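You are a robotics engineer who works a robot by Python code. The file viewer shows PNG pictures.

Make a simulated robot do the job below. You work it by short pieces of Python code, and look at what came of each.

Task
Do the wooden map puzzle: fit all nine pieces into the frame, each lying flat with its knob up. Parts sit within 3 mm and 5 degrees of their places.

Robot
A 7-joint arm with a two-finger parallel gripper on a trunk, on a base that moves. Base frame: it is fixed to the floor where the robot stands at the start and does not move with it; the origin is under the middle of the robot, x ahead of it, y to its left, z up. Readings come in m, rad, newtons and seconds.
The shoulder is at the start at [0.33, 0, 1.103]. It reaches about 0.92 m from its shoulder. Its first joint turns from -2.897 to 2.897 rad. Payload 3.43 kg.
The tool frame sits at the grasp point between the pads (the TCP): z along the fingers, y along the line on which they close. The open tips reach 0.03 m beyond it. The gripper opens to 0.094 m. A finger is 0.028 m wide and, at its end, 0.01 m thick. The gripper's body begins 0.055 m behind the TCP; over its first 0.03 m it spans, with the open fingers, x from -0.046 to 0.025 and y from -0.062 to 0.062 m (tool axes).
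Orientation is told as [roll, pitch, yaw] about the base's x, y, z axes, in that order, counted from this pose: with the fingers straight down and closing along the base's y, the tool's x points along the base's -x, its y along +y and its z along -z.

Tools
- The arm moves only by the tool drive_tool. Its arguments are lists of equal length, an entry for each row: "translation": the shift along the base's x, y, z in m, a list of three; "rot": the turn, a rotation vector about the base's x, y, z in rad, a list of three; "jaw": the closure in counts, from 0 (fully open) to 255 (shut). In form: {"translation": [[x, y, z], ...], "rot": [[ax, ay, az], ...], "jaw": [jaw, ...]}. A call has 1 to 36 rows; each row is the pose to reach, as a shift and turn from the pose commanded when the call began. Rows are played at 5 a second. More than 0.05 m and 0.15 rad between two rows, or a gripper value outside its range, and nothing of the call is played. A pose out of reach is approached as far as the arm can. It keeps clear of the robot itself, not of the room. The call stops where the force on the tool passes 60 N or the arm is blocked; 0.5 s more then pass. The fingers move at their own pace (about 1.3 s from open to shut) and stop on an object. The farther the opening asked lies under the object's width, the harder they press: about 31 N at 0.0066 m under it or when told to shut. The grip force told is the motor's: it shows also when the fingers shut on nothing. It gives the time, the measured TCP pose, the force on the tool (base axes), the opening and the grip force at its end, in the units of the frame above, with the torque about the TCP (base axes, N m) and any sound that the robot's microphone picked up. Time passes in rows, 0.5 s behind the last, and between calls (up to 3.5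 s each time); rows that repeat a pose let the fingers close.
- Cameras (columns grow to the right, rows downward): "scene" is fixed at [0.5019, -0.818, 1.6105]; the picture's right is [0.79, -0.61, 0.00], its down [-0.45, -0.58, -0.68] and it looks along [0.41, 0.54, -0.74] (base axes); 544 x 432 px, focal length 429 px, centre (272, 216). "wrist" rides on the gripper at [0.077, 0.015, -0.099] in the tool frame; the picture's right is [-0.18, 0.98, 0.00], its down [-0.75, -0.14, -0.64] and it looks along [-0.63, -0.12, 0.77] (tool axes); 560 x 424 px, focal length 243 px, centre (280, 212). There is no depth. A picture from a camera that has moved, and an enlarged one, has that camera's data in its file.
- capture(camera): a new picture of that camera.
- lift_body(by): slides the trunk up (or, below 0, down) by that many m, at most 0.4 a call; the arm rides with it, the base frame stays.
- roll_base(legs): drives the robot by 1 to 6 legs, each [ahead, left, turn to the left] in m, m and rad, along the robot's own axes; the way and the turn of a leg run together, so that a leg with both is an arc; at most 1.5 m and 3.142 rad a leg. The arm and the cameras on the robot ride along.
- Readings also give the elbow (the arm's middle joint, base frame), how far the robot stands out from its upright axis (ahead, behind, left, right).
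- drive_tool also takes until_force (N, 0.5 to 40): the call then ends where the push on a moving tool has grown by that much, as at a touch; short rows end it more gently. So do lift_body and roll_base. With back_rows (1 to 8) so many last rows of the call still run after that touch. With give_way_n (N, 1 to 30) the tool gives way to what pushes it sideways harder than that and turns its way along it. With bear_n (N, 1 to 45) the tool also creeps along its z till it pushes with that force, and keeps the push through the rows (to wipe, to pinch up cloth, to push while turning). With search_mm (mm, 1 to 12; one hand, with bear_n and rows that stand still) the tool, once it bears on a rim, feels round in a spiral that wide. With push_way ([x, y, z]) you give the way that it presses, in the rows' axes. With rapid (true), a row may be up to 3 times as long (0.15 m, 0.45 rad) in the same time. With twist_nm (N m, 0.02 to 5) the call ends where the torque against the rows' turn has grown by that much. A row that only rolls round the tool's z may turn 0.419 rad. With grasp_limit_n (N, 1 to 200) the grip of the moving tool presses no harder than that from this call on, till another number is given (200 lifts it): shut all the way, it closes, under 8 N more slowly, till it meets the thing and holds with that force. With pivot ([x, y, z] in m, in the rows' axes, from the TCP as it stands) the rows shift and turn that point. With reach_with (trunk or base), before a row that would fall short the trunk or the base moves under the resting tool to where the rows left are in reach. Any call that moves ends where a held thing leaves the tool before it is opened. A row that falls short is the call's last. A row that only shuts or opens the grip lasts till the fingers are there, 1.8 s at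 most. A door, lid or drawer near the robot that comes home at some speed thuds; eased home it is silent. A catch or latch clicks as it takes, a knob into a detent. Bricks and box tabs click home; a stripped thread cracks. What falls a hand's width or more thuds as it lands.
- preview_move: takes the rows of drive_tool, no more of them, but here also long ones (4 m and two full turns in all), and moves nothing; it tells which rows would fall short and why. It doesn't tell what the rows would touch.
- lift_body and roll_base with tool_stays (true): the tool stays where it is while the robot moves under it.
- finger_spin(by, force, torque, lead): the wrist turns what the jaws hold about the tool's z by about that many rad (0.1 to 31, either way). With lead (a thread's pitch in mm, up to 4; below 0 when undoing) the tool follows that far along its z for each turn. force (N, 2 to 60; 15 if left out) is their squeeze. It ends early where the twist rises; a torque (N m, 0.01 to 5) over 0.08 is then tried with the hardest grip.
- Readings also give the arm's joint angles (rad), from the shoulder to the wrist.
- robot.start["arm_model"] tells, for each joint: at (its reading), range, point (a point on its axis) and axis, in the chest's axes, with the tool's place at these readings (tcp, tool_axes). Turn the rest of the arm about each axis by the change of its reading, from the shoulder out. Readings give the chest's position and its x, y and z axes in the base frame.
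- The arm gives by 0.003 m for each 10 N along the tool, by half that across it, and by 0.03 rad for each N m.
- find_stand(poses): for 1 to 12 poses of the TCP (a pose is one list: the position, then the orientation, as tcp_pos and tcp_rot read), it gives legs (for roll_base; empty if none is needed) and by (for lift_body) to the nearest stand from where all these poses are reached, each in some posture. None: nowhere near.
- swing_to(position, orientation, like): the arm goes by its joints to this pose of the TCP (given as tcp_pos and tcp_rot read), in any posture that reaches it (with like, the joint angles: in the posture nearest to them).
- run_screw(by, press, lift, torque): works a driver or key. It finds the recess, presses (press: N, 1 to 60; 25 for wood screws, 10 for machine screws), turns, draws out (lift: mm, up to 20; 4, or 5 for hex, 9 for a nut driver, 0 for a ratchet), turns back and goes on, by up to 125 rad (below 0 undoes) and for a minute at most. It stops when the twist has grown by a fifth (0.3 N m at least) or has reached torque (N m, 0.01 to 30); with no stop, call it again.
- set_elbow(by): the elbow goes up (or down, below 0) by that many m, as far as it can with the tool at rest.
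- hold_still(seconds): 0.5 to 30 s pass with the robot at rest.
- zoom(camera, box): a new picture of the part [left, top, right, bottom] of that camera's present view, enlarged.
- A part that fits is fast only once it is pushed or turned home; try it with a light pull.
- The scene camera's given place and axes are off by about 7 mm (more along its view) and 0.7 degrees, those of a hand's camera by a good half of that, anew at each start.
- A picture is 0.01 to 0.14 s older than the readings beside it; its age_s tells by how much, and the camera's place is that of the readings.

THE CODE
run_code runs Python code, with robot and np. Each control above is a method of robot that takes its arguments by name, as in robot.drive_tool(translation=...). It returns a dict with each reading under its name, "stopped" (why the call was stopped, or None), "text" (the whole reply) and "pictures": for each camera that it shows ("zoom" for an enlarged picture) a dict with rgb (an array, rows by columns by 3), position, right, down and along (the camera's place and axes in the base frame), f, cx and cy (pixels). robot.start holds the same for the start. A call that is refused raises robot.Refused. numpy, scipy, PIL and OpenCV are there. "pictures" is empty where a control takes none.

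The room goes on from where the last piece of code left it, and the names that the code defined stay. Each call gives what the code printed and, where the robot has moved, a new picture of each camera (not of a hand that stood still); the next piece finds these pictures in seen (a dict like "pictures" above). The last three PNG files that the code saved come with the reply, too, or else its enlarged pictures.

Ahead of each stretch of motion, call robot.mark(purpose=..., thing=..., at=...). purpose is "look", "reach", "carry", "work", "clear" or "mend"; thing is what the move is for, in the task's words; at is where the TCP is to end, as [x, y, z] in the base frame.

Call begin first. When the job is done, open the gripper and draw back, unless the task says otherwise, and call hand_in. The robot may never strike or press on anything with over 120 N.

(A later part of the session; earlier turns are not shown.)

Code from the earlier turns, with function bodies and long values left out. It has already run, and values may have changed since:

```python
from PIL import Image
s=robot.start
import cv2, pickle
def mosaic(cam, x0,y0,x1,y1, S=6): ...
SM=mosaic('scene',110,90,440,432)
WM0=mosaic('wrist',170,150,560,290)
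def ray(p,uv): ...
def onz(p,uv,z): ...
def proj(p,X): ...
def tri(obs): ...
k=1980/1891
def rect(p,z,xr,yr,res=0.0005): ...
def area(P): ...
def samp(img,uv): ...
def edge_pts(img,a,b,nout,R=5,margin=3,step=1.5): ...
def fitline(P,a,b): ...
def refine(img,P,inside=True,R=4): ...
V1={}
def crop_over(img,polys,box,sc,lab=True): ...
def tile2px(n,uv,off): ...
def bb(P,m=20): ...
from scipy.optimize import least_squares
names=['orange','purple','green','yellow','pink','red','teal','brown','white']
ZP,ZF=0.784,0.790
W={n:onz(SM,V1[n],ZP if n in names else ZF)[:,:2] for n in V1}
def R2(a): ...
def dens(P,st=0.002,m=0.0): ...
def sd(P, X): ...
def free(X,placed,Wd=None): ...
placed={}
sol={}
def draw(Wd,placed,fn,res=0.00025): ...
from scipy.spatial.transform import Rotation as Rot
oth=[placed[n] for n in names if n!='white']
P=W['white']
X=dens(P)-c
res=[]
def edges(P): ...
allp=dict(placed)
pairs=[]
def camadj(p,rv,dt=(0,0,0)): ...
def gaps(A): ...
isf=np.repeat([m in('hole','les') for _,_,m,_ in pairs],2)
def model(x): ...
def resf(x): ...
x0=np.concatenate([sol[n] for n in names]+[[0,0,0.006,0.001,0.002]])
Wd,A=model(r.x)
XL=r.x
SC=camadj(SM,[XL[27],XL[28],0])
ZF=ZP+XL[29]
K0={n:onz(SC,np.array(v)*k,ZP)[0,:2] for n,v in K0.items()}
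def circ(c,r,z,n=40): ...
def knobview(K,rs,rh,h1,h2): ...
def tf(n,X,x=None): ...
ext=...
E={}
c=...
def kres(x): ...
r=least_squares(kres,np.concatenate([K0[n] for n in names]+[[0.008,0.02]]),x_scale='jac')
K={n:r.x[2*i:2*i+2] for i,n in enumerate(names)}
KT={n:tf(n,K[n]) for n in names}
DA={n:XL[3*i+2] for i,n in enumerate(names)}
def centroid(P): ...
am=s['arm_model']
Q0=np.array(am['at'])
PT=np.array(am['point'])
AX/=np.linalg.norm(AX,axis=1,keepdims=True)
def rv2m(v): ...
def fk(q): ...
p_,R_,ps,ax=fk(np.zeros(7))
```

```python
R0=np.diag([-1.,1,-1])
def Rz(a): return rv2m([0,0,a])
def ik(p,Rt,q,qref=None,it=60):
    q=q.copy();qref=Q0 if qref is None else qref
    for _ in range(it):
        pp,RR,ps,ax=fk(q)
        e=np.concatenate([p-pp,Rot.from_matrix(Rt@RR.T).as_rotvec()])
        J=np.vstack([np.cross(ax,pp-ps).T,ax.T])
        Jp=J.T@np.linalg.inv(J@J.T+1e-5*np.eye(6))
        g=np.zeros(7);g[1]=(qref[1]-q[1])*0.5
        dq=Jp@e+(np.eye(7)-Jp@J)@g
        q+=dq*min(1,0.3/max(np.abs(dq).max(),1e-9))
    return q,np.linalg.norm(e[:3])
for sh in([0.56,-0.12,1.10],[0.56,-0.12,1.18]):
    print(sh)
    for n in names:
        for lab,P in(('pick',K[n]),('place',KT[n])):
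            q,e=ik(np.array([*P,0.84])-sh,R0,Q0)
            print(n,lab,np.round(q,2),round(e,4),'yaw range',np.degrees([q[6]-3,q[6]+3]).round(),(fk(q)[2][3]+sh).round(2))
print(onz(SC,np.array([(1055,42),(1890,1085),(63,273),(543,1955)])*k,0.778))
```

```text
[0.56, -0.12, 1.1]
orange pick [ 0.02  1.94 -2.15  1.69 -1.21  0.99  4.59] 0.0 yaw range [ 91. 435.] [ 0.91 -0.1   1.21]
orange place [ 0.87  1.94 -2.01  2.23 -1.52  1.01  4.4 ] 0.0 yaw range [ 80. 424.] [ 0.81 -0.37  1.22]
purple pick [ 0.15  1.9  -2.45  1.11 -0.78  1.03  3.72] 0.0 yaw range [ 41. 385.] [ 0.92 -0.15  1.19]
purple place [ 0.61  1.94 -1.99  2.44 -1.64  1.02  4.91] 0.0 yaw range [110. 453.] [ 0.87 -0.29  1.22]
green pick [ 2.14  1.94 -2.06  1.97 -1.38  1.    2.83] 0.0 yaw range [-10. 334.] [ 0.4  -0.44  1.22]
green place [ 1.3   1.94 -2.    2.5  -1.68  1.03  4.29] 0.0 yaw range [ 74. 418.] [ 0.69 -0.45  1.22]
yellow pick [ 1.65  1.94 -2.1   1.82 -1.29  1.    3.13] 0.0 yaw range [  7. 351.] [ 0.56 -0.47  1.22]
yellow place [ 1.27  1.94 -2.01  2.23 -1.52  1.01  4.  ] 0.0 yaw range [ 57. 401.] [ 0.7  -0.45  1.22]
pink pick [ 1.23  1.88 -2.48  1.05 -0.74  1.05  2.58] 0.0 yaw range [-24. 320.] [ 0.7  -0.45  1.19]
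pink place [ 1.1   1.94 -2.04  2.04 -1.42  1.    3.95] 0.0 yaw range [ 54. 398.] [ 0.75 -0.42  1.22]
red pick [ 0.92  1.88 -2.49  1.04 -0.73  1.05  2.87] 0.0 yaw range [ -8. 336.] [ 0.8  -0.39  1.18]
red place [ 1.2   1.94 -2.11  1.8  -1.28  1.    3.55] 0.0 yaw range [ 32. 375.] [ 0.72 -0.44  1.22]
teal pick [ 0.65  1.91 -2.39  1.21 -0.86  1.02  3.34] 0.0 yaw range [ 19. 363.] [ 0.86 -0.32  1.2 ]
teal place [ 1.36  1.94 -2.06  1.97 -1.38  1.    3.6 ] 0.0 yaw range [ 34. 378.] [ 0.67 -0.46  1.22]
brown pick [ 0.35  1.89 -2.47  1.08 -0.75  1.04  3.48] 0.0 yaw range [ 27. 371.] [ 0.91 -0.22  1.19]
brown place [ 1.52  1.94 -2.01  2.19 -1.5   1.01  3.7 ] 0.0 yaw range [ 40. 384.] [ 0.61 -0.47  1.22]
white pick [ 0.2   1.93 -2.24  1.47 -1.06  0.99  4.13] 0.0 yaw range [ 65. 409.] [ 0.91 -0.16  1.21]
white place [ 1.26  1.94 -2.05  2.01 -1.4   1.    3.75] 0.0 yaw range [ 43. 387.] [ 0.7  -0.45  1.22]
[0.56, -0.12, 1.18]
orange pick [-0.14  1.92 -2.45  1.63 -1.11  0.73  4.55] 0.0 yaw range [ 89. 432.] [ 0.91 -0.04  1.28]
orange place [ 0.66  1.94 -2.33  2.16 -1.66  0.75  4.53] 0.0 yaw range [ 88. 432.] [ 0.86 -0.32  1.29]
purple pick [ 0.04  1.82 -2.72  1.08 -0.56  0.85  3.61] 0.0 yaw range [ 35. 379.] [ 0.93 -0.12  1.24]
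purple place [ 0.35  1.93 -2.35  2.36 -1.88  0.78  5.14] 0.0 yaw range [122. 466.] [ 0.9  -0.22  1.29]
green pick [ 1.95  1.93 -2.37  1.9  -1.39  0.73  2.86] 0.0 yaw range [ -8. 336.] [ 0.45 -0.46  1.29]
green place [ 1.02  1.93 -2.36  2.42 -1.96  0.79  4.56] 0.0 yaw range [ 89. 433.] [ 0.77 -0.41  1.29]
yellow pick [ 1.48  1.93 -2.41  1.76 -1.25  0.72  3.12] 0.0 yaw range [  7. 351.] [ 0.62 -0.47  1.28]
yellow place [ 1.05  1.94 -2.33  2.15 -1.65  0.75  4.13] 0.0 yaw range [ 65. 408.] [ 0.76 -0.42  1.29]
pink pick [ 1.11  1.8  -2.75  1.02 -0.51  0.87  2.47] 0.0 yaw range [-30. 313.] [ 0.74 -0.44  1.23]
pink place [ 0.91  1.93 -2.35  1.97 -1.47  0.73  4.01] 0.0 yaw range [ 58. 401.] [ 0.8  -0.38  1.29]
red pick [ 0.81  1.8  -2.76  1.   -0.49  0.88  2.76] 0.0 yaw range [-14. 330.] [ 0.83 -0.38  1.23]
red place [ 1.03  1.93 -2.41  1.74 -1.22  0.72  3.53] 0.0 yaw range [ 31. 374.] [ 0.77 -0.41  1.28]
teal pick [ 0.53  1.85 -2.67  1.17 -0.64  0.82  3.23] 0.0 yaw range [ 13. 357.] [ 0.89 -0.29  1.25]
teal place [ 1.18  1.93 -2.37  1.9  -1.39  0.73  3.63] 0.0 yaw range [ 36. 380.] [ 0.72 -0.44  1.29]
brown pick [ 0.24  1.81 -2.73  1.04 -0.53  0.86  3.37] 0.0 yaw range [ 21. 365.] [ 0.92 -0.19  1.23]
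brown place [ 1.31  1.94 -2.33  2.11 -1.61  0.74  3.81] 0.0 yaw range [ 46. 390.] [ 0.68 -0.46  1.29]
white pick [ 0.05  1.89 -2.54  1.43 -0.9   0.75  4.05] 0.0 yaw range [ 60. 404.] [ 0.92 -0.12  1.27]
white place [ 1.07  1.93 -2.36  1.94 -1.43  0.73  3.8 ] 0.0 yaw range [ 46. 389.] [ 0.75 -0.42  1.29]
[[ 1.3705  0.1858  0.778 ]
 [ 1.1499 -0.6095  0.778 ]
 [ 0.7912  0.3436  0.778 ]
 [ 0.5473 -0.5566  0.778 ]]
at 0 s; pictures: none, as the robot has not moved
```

```python
robot.mark(purpose='reach',thing='green puzzle piece',at=[0.633,-0.477,1.105])
r=robot.roll_base(legs=[[0.22,-0.12,0]])
print(r['text'])
```

```text
time_s: 2.3
tcp_pos: [0.6318, -0.4798, 1.1049]
tcp_rot: [-0.001, -0.002, -0.003]
contact_force: [0.4, 0.0, -0.3]
moment: [0.04, 0.04, 0.0]
width: 0.094
grip_force: 0.1
joint angles: [2.396, 1.937, -1.267, 1.902, -1.122, 1.717, 2.74]
elbow: [0.321, -0.379, 1.246]
trunk travel left (down, up): [-0.298, 0.312]
robot x, y, heading: [0.2245, -0.123, -0.003]
stands out: [0.547, 0.45, 0.33, 0.464]
chest position: [0.5495, -0.1225, 1.1016]
chest axes: [[1.0, -0.0016, -0.0001], [0.0016, 1.0, 0.0002], [0.0001, -0.0002, 1.0]]
at 2 s; pictures: scene, wrist
```

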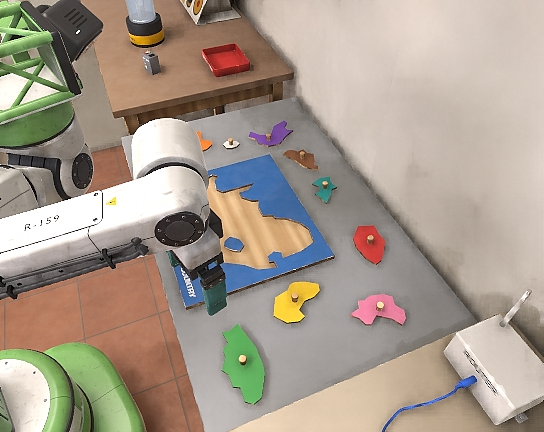

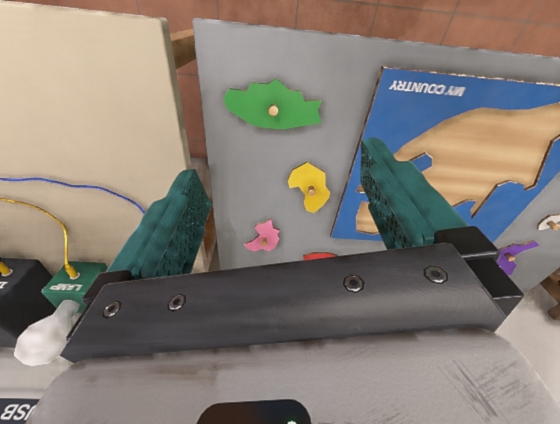

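```python
import io,contextlib
def rpy2R(r): return Rot.from_euler('xyz',r).as_matrix()@R0
def wshot(S=4,y1=290):
    with contextlib.redirect_stdout(io.StringIO()):
        m=mosaic('wrist',0,0,560,y1,S)
    m['S']=S;m['tcp']=(np.array(LAST['tcp_pos']),np.array(LAST['tcp_rot']));m['width']=LAST['width']
    return camadj(m,[0,0,0])
LAST=r
W1=wshot()
def camR(p): return np.stack([p['right'],p['down'],p['along']],1)
Rt=rpy2R(W1['tcp'][1]);HE_R=Rt.T@camR(W1);HE_t=Rt.T@(W1['position']-W1['tcp'][0]);print(HE_R,HE_t)
Rt=rpy2R(WM0['tcp'][1]);print(Rt.T@camR(WM0),Rt.T@(WM0['position']-WM0['tcp'][0]))
print(robot.capture(camera='wrist')['text'])
Image.fromarray(W1['rgb']).save('w.png')
```

```text
[[-0.182  -0.7538 -0.6314]
 [ 0.9833 -0.1387 -0.1178]
 [ 0.0013 -0.6423  0.7665]] [ 0.0766  0.0155 -0.1002]
[[-0.1845 -0.754  -0.6304]
 [ 0.9828 -0.1411 -0.1189]
 [ 0.0007 -0.6415  0.7671]] [ 0.078   0.0135 -0.0997]
taken
at 2 s; pictures: none, as the robot has not moved
```

View /workdir/runs/start0/w.png

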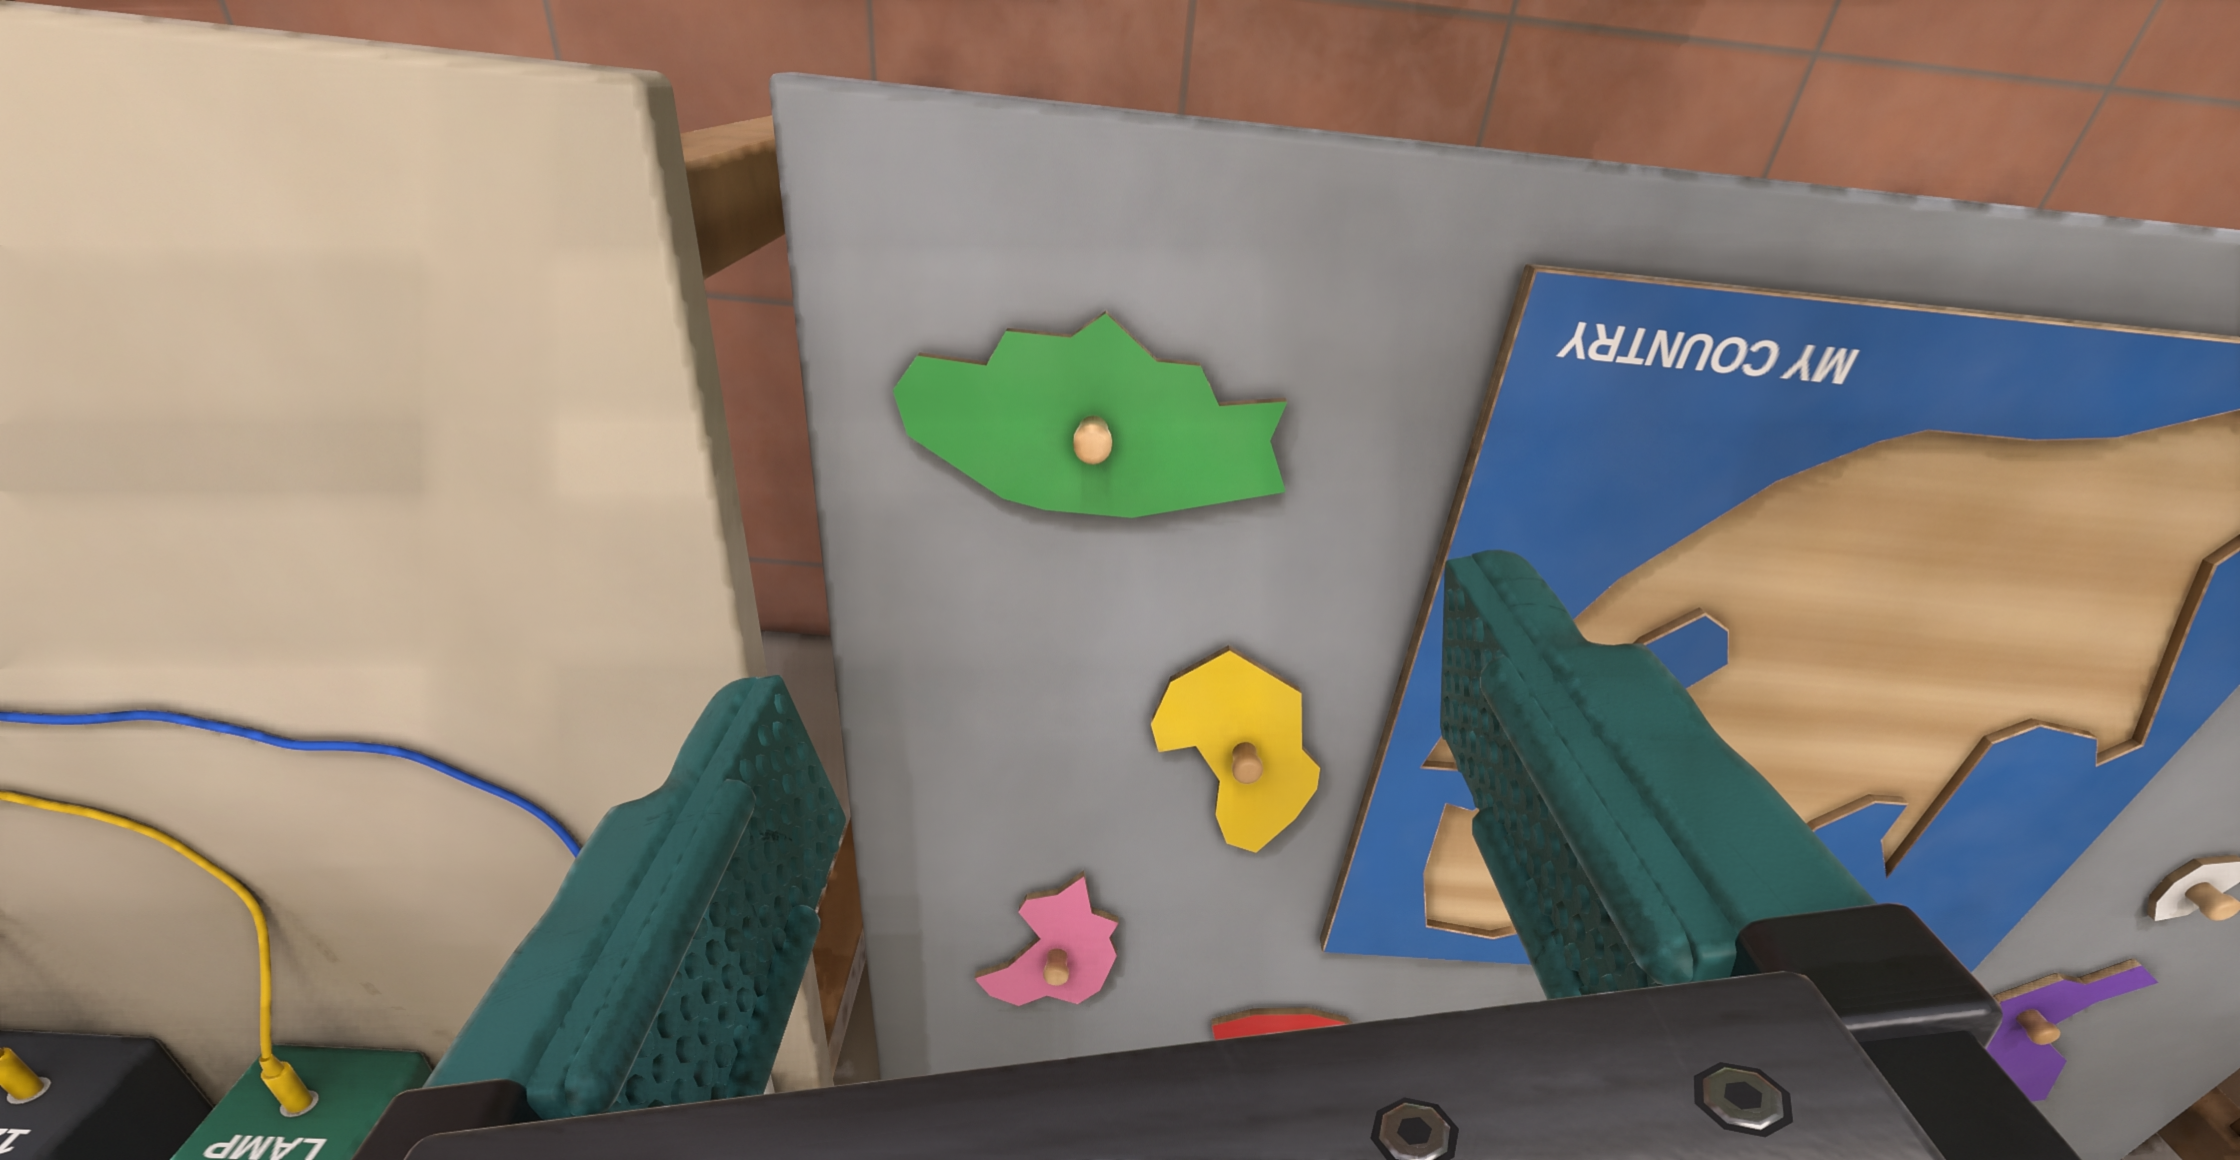

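```python
# fix white's hidden vertex from pink's matching edge (straight)
Wd['white']=np.delete(Wd['white'],2,0) if len(Wd['white'])==8 else Wd['white']
SHAPE={n:Wd[n]-K[n] for n in names}           # about the knob, at start heading
POSE={n:np.array([*K[n],ZP,0,0,0.]) for n in names}   # x y z(top) rotvec-tilt x,y, yaw
GOAL={n:np.array([*KT[n],ZF,0,0,DA[n]]) for n in names}
def pR(ps): return rv2m([ps[3],ps[4],0])@Rz(ps[5])
def body2w(ps,X): return X@pR(ps).T+ps[:3]
HUE=dict(orange=(24,9,0.68),purple=(272,20,0.3),green=(122,22,0.3),yellow=(47,7,0.62),pink=(340,14,0.25),red=(0,9,0.55),teal=(175,14,0.35),brown=(20,7,0.45),blue=(214,14,0.35))
def cmatch(n,c):
    hsv=cv2.cvtColor((c/255).astype(np.float32).reshape(-1,1,3),cv2.COLOR_RGB2HSV).reshape(*c.shape)
    if n=='white': return (hsv[...,1]<0.16)&(hsv[...,2]>0.66)
    h,dh,sm=HUE[n if n in HUE else 'blue']
    return (np.abs((hsv[...,0]-h+180)%360-180)<dh)&(hsv[...,1]>sm)
def samples(P,inside=True,st=0.0015,m=0.0015):
    sg=np.sign(area(P))*(1 if inside else -1);X=[];T=[];N=[];I=[]
    for i,(a,b) in enumerate(edges(P)):
        L=np.linalg.norm(b-a);t=(b-a)/L
        for u in np.arange(m,L-m,st): X.append([*(a+u*t),0]);T.append([*t,0]);N.append([sg*t[1],-sg*t[0],0]);I.append(i)
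    return np.array(X),np.array(T),np.array(N),np.array(I)
SAM={n:samples(SHAPE[n],st=0.001) for n in names}
SAM['frame']=tuple(np.concatenate(z) for z in zip(samples(Wd['hole'],False),samples(Wd['les']),samples(Wd['outer'],st=0.003)))
POSE['frame']=np.array([0,0,ZF,0,0,0.])
HE_t=np.array([0.077,0.015,-0.0995])
def hecam(p): return dict(position=HE_t,right=HE_R[:,0],down=HE_R[:,1],along=HE_R[:,2],f=p['f'],cx=p['cx'],cy=p['cy'])
def gmask(p):
    m=np.zeros(p['rgb'].shape[:2],np.uint8)
    if 'width' not in p: return m
    c=hecam(p);w=p['width']/2;S=p['f']/243.1
    for sg in(-1,1):
        for (z0,t0,x0),(z1,t1,x1) in(((0.032,0.012,0.016),(0.005,0.014,0.016)),((0.01,0.021,0.017),(-0.045,0.028,0.018)),((-0.03,0.034,0.018),(-0.055,0.034,0.018))):
            pts=np.array([[sx*x,sg*y,z] for z,t,x in((z0,t0,x0),(z1,t1,x1)) for sx in(-1,1) for y in(w-0.002,w+t)])
            cv2.fillConvexPoly(m,cv2.convexHull(proj(c,pts).astype(np.int32)),1)
    b=(np.array([(80,283),(450,237),(480,290),(480,424),(80,424)])-[280,212])*S+[p['cx'],p['cy']]
    cv2.fillPoly(m,[b.astype(np.int32)],1)
    return m
def find_edges(p,cam,n,ps,R,mask):
    X,T,N,I=SAM[n];Xw=body2w(ps,X);Rm=pR(ps)
    dep=(Xw-cam['position'])@cam['along']
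    u=proj(cam,Xw);t=proj(cam,Xw+T@Rm.T*1e-4)-u;t/=np.linalg.norm(t,axis=1,keepdims=True)
    nn=np.stack([t[:,1],-t[:,0]],1);nn*=np.sign(((proj(cam,Xw+N@Rm.T*1e-4)-u)*nn).sum(1))[:,None]
    H,Wi=mask.shape
    ok=(dep>0.03)&(u[:,0]>8)&(u[:,0]<Wi-8)&(u[:,1]>8)&(u[:,1]<H-8)
    X,u,nn,I=X[ok],u[ok],nn[ok],I[ok]
    if not len(X): return X,u,nn,I
    o=np.arange(-R-8,R+8.01,0.5)
    uv=(u[:,None]+o[None,:,None]*nn[:,None]).astype(np.float32)
    if 'f32' not in p: p['f32']=p['rgb'].astype(np.float32)
    c=cv2.remap(p['f32'],uv[...,0]-0.5,uv[...,1]-0.5,cv2.INTER_LINEAR,borderMode=cv2.BORDER_REPLICATE)
    mk=cv2.remap(mask,uv[...,0],uv[...,1],cv2.INTER_NEAREST,borderValue=1)
    cm=cmatch(n,c);keep=[];off=[]
    for i in range(len(X)):
        js=np.where(cm[i,:-1]&~cm[i,1:])[0]
        js=[j for j in js if 12<=j<len(o)-9 and cm[i,j-10:j].all() and not cm[i,j+1:j+4].any()]
        if not js: continue
        j=min(js,key=lambda j:abs(o[j]))
        if mk[i,j-12:j+8].any(): continue
        cin=c[i,j-12:j-8].mean(0);d=np.linalg.norm(c[i,j-8:j+8]-cin,axis=1)
        if d.max()<16: continue
        j0=np.argmax(d>min(20,d.max()*0.6));top=d[j0:j0+4].max();jj=np.argmax(d>=top/2)
        if jj==0: continue
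        f=(top/2-d[jj-1])/(d[jj]-d[jj-1]);keep.append(i);off.append(o[j-8+jj-1]+0.5*f)
    keep=np.array(keep,int)
    return X[keep],u[keep]+np.array(off).reshape(-1,1)*nn[keep],nn[keep],I[keep]
def kmask(p,cam,poses):
    m=gmask(p)
    for n,ps in poses.items():
        if n=='frame': continue
        P=body2w(ps,np.vstack([circ([0,0],0.0075,0,12),circ([0,0],0.009,0.013,12),circ([0,0],0.009,0.02,12)]))
        if ((P-cam['position'])@cam['along']).min()>0.03: cv2.fillConvexPoly(m,cv2.convexHull(proj(cam,P).astype(np.int32)),1)
    return m
def fitcam(p,cam,use,Rs=(30,12,5,3),poses=None):
    poses=poses or POSE
    cam={k_:cam[k_] for k_ in('position','right','down','along')};cam.update(f=p['f'],cx=p['cx'],cy=p['cy']);c0=cam;x=np.zeros(6)
    for R in Rs:
        mask=kmask(p,cam,poses);obs={n:find_edges(p,cam,n,poses[n],R,mask) for n in use}
        X=np.vstack([body2w(poses[n],obs[n][0]) for n in use]);U=np.vstack([obs[n][1] for n in use]);N=np.vstack([obs[n][2] for n in use])
        f=lambda x:np.concatenate([((proj(camadj(c0,x[:3],x[3:]),X)-U)*N).sum(1),x*30])
        r=least_squares(f,x,loss='cauchy',f_scale=R/6,x_scale=0.001);x=r.x;cam=camadj(c0,x[:3],x[3:])
    cov=np.linalg.inv(r.jac.T@r.jac)
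    p['cam']=cam;p['obs']=obs;p['poses']={n:poses[n].copy() for n in poses}
    print('cam fit n',{n:len(obs[n][0]) for n in use if len(obs[n][0])},'med px %.2f'%np.median(np.abs(r.fun)),'d rot deg',np.degrees(x[:3]).round(2),'d mm',(x[3:]*1000).round(2),'sd mm',(np.sqrt(np.diag(cov))[3:]*1000).round(2))
    return cam
def show(p,fn='w.png',sc=0.75,extra=()):
    im=p['rgb'].copy();cam=p['cam']
    cs,_=cv2.findContours(gmask(p),cv2.RETR_LIST,cv2.CHAIN_APPROX_SIMPLE);cv2.drawContours(im,cs,-1,(90,90,90),1)
    for n,o in p['obs'].items():
        for u in o[1][::2]: cv2.circle(im,(int(u[0]),int(u[1])),2,(255,255,255),-1)
    for X in extra:
        for u in proj(cam,X):
            if np.abs(u).max()<1e4: cv2.circle(im,(int(u[0]),int(u[1])),2,(0,0,0),-1)
    Image.fromarray(cv2.resize(im,None,fx=sc,fy=sc,interpolation=cv2.INTER_AREA)).save(fn)
ALL=names+['frame']
WM0['width']=0.094
c1=fitcam(W1,W1,ALL);c0=fitcam(WM0,camadj(WM0,[0,0,0]),ALL,(45,20,8,4))
show(W1,'w1.png')
```

```text
cam fit n {'green': 382, 'yellow': 311, 'pink': 307, 'white': 24, 'frame': 615} med px 0.15 d rot deg [0.39 0.59 0.55] d mm [-1.11 -0.89  5.09] sd mm [0.13 0.1  0.16]
cam fit n {'orange': 35, 'green': 311, 'yellow': 155, 'frame': 242} med px 0.27 d rot deg [0.31 0.49 0.68] d mm [ 3.51 -3.72  5.22] sd mm [0.24 0.24 0.4 ]
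at 2 s; pictures: w1.png
```

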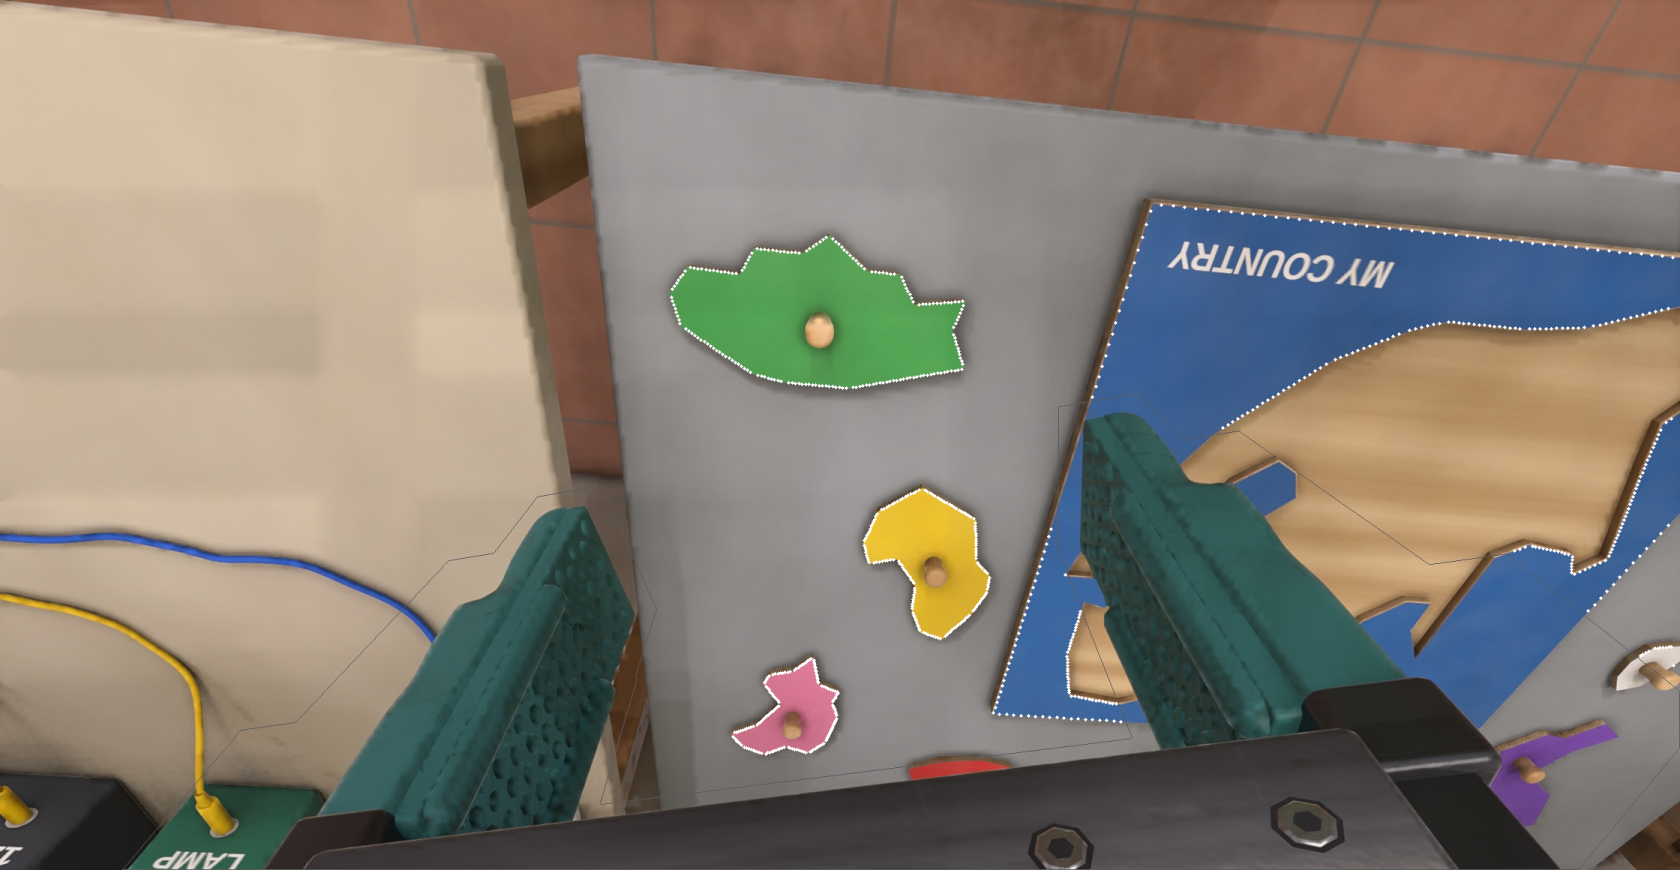

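```python
CMD=dict(p=np.array(LAST['tcp_pos']),yaw=-0.002,tilt=np.array([-0.001,-0.002]),jaw=0.)
def cmdR(yaw,tilt): return rv2m([tilt[0],tilt[1],0])@Rz(yaw)
def jw(w): return 255*(1-w/0.094)
def rows(P,Y,J,T=None):
    Rc=cmdR(CMD['yaw'],CMD['tilt']);T=[CMD['tilt']]*len(P) if T is None else T
    rot=[]
    for y,t in zip(Y,T):
        v=Rot.from_matrix(cmdR(y,t)@Rc.T).as_rotvec();a=np.linalg.norm(v)
        if a>1 and v[2]*(y-CMD['yaw'])<0: v=v*(a-2*np.pi)/a
        rot.append(v.tolist())
    return dict(translation=[(np.array(p)-CMD['p']).tolist() for p in P],rot=rot,jaw=[float(round(j)) for j in J]),T
LOG=[]
def play(P,Y,J,T=None,preview=False,**kw):
    global LAST
    a,T=rows(P,Y,J,T)
    if preview: 
        t=robot.preview_move(**a)['text'];print(len(P),'rows',t);return t
    r=robot.drive_tool(**a,**kw);LAST=r
    CMD.update(p=np.array(P[-1],float),yaw=Y[-1],tilt=np.array(T[-1]),jaw=J[-1])
    LOG.append((dict(CMD),{k_:v for k_,v in r.items() if k_!='pictures'}))
    print('t',r['time_s'],'stopped',r['stopped'],'tcp',r['tcp_pos'],'err mm',((r['tcp_pos']-CMD['p'])*1000).round(1),'rot',r['tcp_rot'],'cmd yaw %.3f'%((CMD['yaw']+np.pi)%(2*np.pi)-np.pi),'F',r['contact_force'],'w',r['width'],'g',r['grip_force'],'q',r['joint angles'],[l for l in r['text'].split('\n') if 'sound' in l or 'heard' in l or 'short' in l or 'mean' in l])
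    return r
def ease(n,a=0.25):
    t=(np.arange(n*20)+0.5)/(n*20);v=np.minimum(1,np.minimum(t,1-t)/a);u=np.cumsum(v)/v.sum();return u[19::20]
def go(p,yaw=None,jaw=None,up=0,down=0,tilt=None,vmax=0.045,nmin=3,jspan=(0.1,0.8),**kw):
    # smooth path: rises 'up' first, comes in from 'down' above the end
    p=np.array(p,float);p0=CMD['p'];yaw=CMD['yaw'] if yaw is None else yaw;jaw=CMD['jaw'] if jaw is None else jaw;tilt=CMD['tilt'] if tilt is None else np.array(tilt)
    for n in range(nmin,40):
        n0=2 if up else 0;n1=2 if down else 0
        u=np.concatenate([np.zeros(n0),ease(n,min(0.4,3/n)),np.ones(n1)]);N=len(u)
        a=np.concatenate([ease(4,0.4),np.ones(N)])[:N];b=np.concatenate([np.zeros(N),ease(5,0.4)])[-N:]
        A=p0+[0,0,up];B=p+[0,0,down]
        P=p0+np.outer(a,[0,0,up])+np.outer(u,B-A)-np.outer(b,[0,0,down]);Y=CMD['yaw']+u*(yaw-CMD['yaw'])
        if np.linalg.norm(np.diff(np.vstack([p0,P]),axis=0),axis=1).max()<=vmax and np.abs(np.diff(np.r_[CMD['yaw'],Y])).max()<=0.147: break
    J=CMD['jaw']+np.clip((u-jspan[0])/(jspan[1]-jspan[0]),0,1)*(jaw-CMD['jaw']);T=CMD['tilt']+np.outer(u,tilt-CMD['tilt'])
    return play(P,Y,J,T,**kw)
tgt=[*K['green'],0.86]
go(tgt,np.radians(20),jw(0.04),preview=True)
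```

```text
9 rows every row is in reach
at 2 s; pictures: scene, wrist
```

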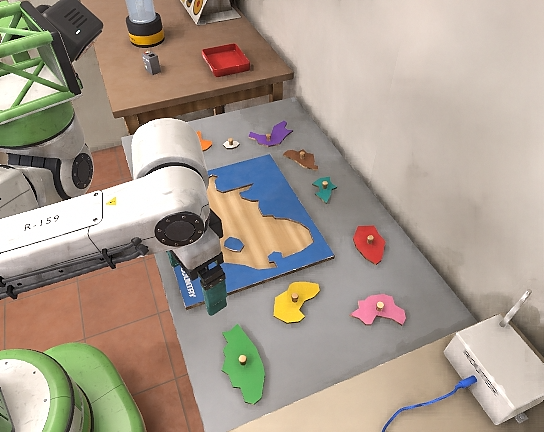

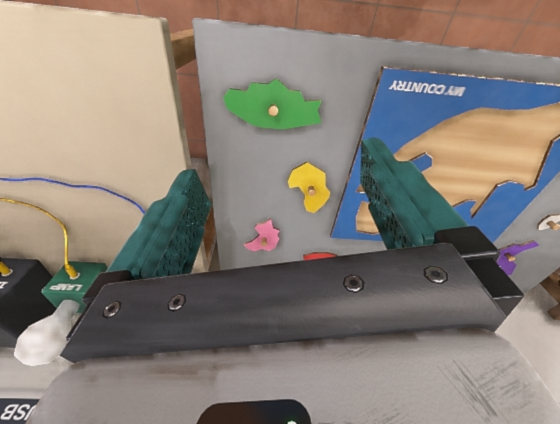

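```python
tgt=[0.677,-0.497,0.86]
robot.mark(purpose='reach',thing='green puzzle piece',at=tgt)
go(tgt,np.radians(20),jw(0.04),tilt=[0,0])
W2=wshot();fitcam(W2,W2,ALL,(60,30,12,5,3));show(W2)
```

```text
t 4.4 stopped None tcp [0.677, -0.4969, 0.8597] err mm [ 0.   0.1 -0.3] rot [-0.004, 0.003, 0.351] cmd yaw 0.349 F [0.5, 0.1, -0.4] w 0.0402 g 0.1 q [2.217, 1.597, -1.698, 1.969, -1.6, 1.445, 2.543] []
cam fit n {'green': 288, 'yellow': 79, 'frame': 109} med px 0.10 d rot deg [0.16 0.61 0.51] d mm [-1.86  2.17 10.35] sd mm [0.1  0.08 0.08]
at 4 s; pictures: scene, wrist, w.png
```

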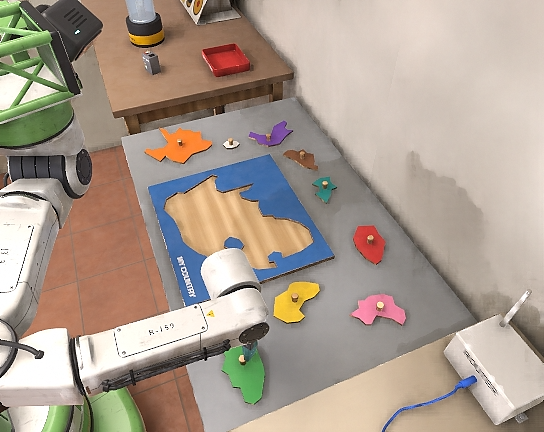

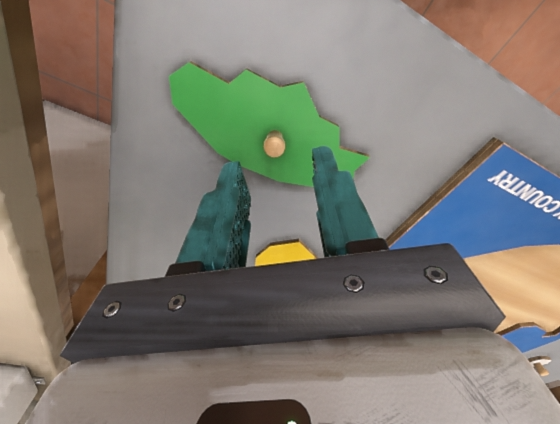

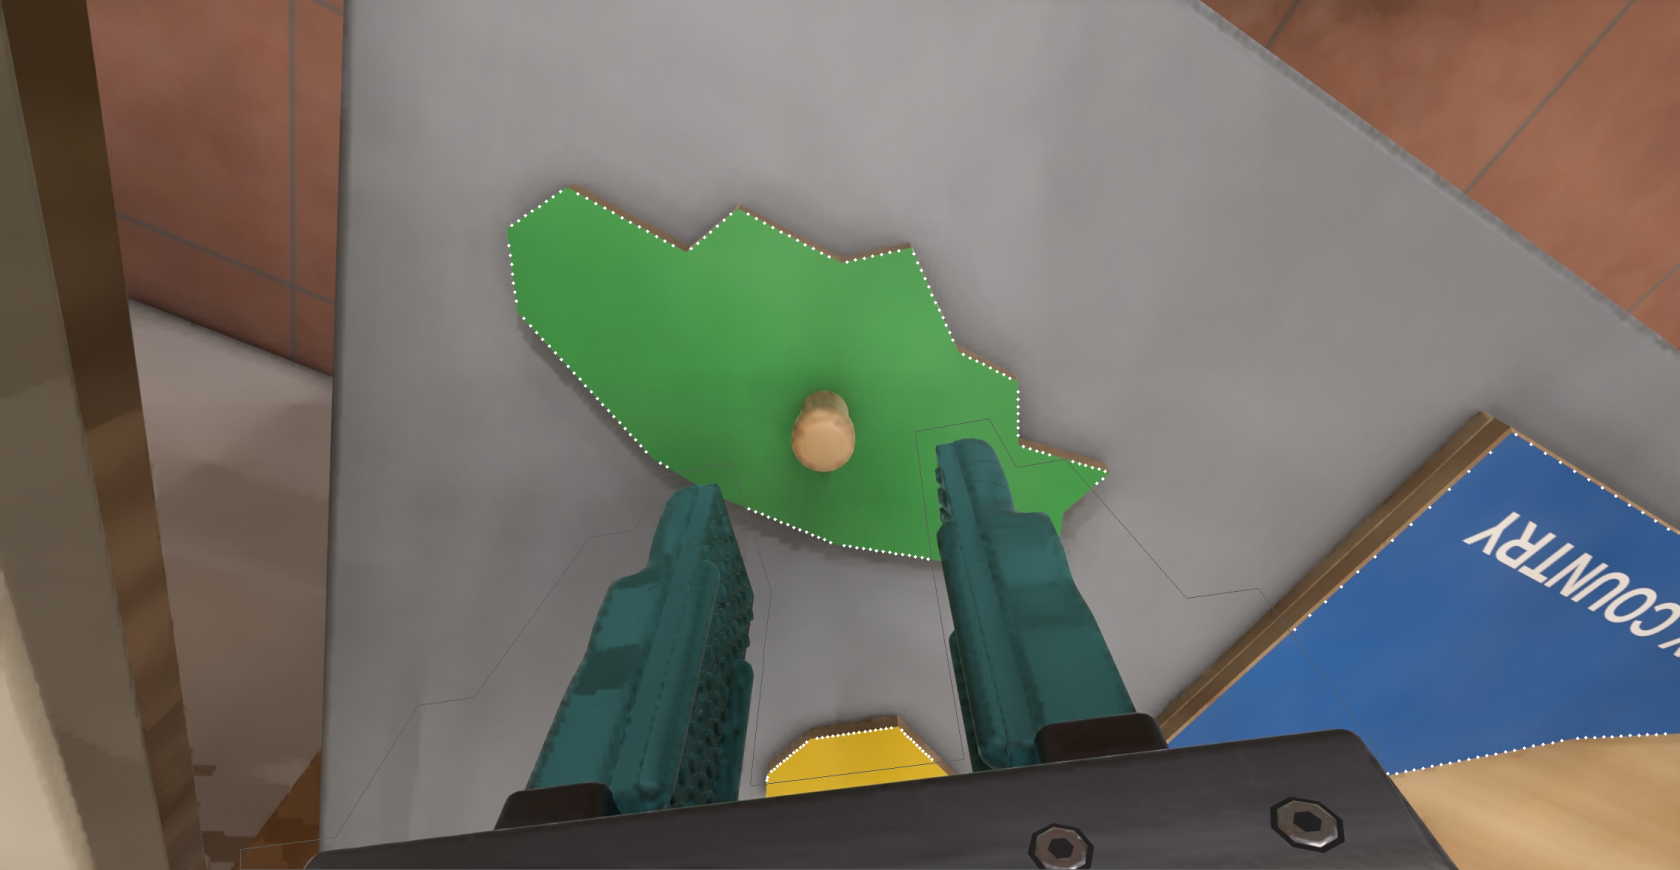

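```python
FP=[(W1,(779,676),(1,-1)),(W1,(847,818),(-1,-1)),(W1,(1446,560),(1,1)),(W1,(1441,735),(-1,1)),(W2,(956,647),(1,-1)),(W2,(1004,800),(-1,-1)),(W2,(1248,596),(1,1))]
ims=[]
for p,uv,(sx,sy) in FP:
    pr=proj(hecam(p),[sx*0.014,sy*p['width']/2,0.03]);print(uv,pr)
    ims.append(crop_over(p['rgb'],[np.array([uv],float),pr],[uv[0]-50,uv[1]-50,uv[0]+50,uv[1]+50],4))
ims.append(ims[-1]*0)
Image.fromarray(np.vstack([np.hstack(ims[:4]),np.hstack(ims[4:])])).save('a.png')
for p in(WM0,W1,W2):
    Rt=rpy2R(p['tcp'][1]);print(Rot.from_matrix(Rt.T@camR(p)@HE_R.T).as_rotvec(),Rt.T@(p['position']-p['tcp'][0]))
```

```text
(779, 676) [[792.1672 668.0045]]
(847, 818) [[857.7095 812.5392]]
(1446, 560) [[1429.798   559.5576]]
(1441, 735) [[1426.3823  727.095 ]]
(956, 647) [[964.5614 638.684 ]]
(1004, 800) [[1012.4475  789.2895]]
(1248, 596) [[1236.9055  592.3643]]
[-0.0007  0.0009  0.0026] [ 0.078   0.0135 -0.0997]
[0. 0. 0.] [ 0.0766  0.0155 -0.1002]
[-0.0022  0.0011  0.0016] [ 0.0759  0.0154 -0.0995]
at 4 s; pictures: a.png
```

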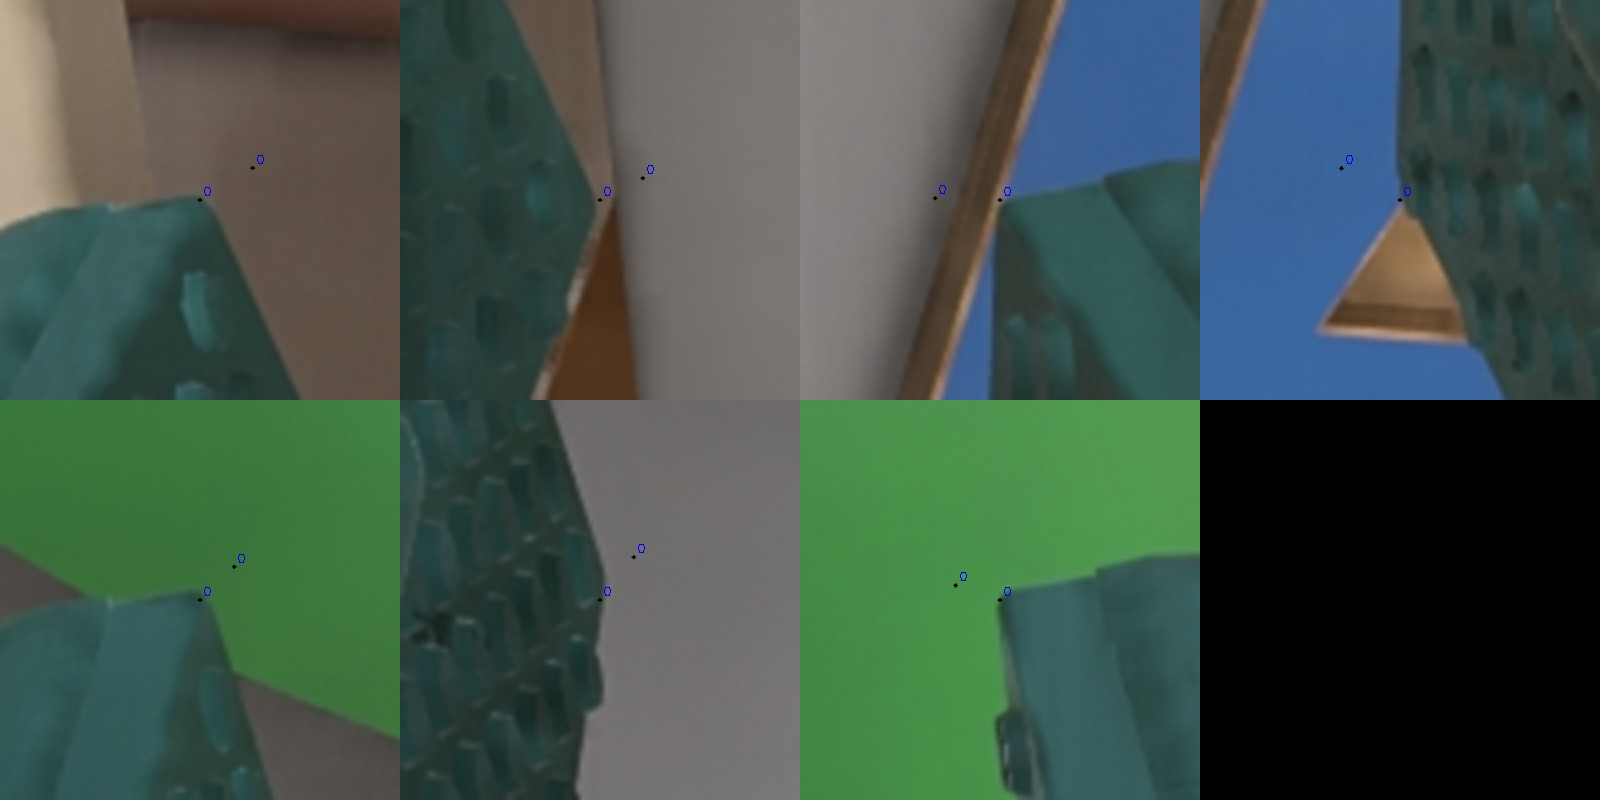

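```python
FP=[(W1,(780.5,674.5),(1,-1)),(W1,(846,818),(-1,-1)),(W1,(1445.5,560.5),(1,1)),(W1,(1440,730),(-1,1)),(W2,(958,644),(1,-1)),(W2,(1005.5,795),(-1,-1)),(W2,(1247.5,595),(1,1))]
def slim(p): return {k_:v for k_,v in p.items() if k_ not in('rgb','f32')}
SHOTS=[slim(p) for p in(WM0,W1,W2)]
HE_R0=rv2m([-0.001,0.0007,0.0014])@HE_R;HE_t0=np.array([0.077,0.015,-0.0993]);C0=np.array([0.85,-0.2,ZP])
def unpack(x): return dict(s=x[0],R=rv2m(x[1:4]),t=x[4:7],HR=rv2m(x[7:10])@HE_R0,Ht=HE_t0+x[10:13])
def S2B(X,c=None):
    c=c or CAL;return C0+c['t']+c['s']*(np.asarray(X)-C0)@c['R'].T
def B2S(X,c=None):
    c=c or CAL;return C0+(np.asarray(X)-C0-c['t'])@c['R']/c['s']
def toolfromrep(p):
    Rt=camR(camadj(p,[0,0,0]))@HE_R0.T;return p['position']-Rt@HE_t0,Rt
def toolfromfit(p,c=None):
    c=c or CAL;Rt=c['R']@camR(p['cam'])@c['HR'].T;return S2B(p['cam']['position'],c)-Rt@c['Ht'],Rt
def calres(x):
    c=unpack(x);o=[]
    for p in SHOTS:
        a,Ra=toolfromrep(p);b,Rb=toolfromfit(p,c)
        o+=list((a-b)/0.0006)+list(Rot.from_matrix(Ra@Rb.T).as_rotvec()/0.002)
    for p,uv,(sx,sy) in FP:
        cam=dict(position=c['Ht'],right=c['HR'][:,0],down=c['HR'][:,1],along=c['HR'][:,2],f=p['f'],cx=p['cx'],cy=p['cy'])
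        o+=list((proj(cam,[sx*(0.014+x[14]),sy*(p['width']/2+x[13]),0.03+x[15]])[0]-uv)/1.0)
    o+=list(x[1:3]/0.001)+list(x[7:10]/0.005)+list(x[10:13]/0.003)+[x[13]/0.001,x[14]/0.0005,x[15]/0.0004]+list((S2B(SC['position'],c)-SC['position'])/0.007)
    return np.array(o)
XC=np.r_[1.02,np.zeros(15)]
def calib(v=True):
    global XC,CAL,HE_R,HE_t
    r=least_squares(calres,XC,x_scale=0.001,loss='soft_l1',f_scale=2);XC=r.x;CAL=unpack(XC);HE_R=CAL['HR'];HE_t=CAL['Ht']
    if v:
        print('x',XC);print('sd',np.sqrt(np.diag(np.linalg.inv(r.jac.T@r.jac))));print(r.fun[:6*len(SHOTS)].reshape(-1,6).round(1),r.fun[6*len(SHOTS):].round(1))
calib()
print(S2B(POSE['green'][:3]),toolfromfit(W2)[0])
```

```text
x [ 1.0227 -0.0004 -0.0005 -0.0046  0.0119  0.0031 -0.0174 -0.0054  0.0084 -0.0051 -0.0026 -0.0016  0.0028  0.0007 -0.0004 -0.    ]
sd [0.002  0.0009 0.0009 0.0017 0.001  0.0008 0.0011 0.0014 0.0015 0.0015 0.0004 0.0003 0.0007 0.0002 0.0001 0.0004]
[[-0.6 -0.6 -0.2  0.2  0.2 -1.1]
 [ 0.2  0.9  0.1 -0.5 -0.7  0. ]
 [ 0.3 -0.3  0.1 -0.1 -0.1  0.3]] [-0.1 -0.7  0.3  0.8 -0.   0.9  0.  -0.5 -0.3 -0.1  0.1 -0.2 -0.  -0.1 -0.4 -0.5 -1.1  1.7 -1.  -0.9 -0.5  0.9  0.7 -0.7 -0.1  0.1 -1.3  0.2]
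[ 0.6811 -0.4991  0.7666] [ 0.6777 -0.4958  0.8598]
at 4 s; pictures: none, as the robot has not moved
```

```python
tgt=S2B(POSE['green'][:3])+[0,0,0.0335]
robot.mark(purpose='reach',thing='green puzzle piece',at=tgt.tolist())
go(tgt,jaw=jw(0.032),nmin=5)
def predcam(p):
    a,Ra=toolfromrep(p);Rc=CAL['R'].T@Ra@CAL['HR']
    return dict(position=B2S(a+Ra@CAL['Ht']),right=Rc[:,0],down=Rc[:,1],along=Rc[:,2])
W3=wshot();fitcam(W3,predcam(W3),ALL,(20,8,4,3));show(W3)
a,Ra=toolfromfit(W3);print('knob base in tool',Ra.T@(S2B(POSE['green'][:3])-a),a-CMD['p'])
```

```text
t 5.6 stopped None tcp [0.6804, -0.4976, 0.7996] err mm [-0.7  1.5 -0.5] rot [-0.002, 0.005, 0.35] cmd yaw 0.349 F [-0.6, -0.8, -0.4] w 0.0322 g 0.0 q [2.194, 1.517, -1.799, 1.922, -1.705, 1.379, 2.538] []
cam fit n {'green': 239, 'frame': 22} med px 0.07 d rot deg [ 0.09 -0.02  0.17] d mm [ 0.55  0.76 -0.13] sd mm [0.11 0.07 0.08]
knob base in tool [-0.0006 -0.0003  0.0338] [-0.0006  0.0001  0.0003]
at 6 s; pictures: scene, wrist, w.png
```

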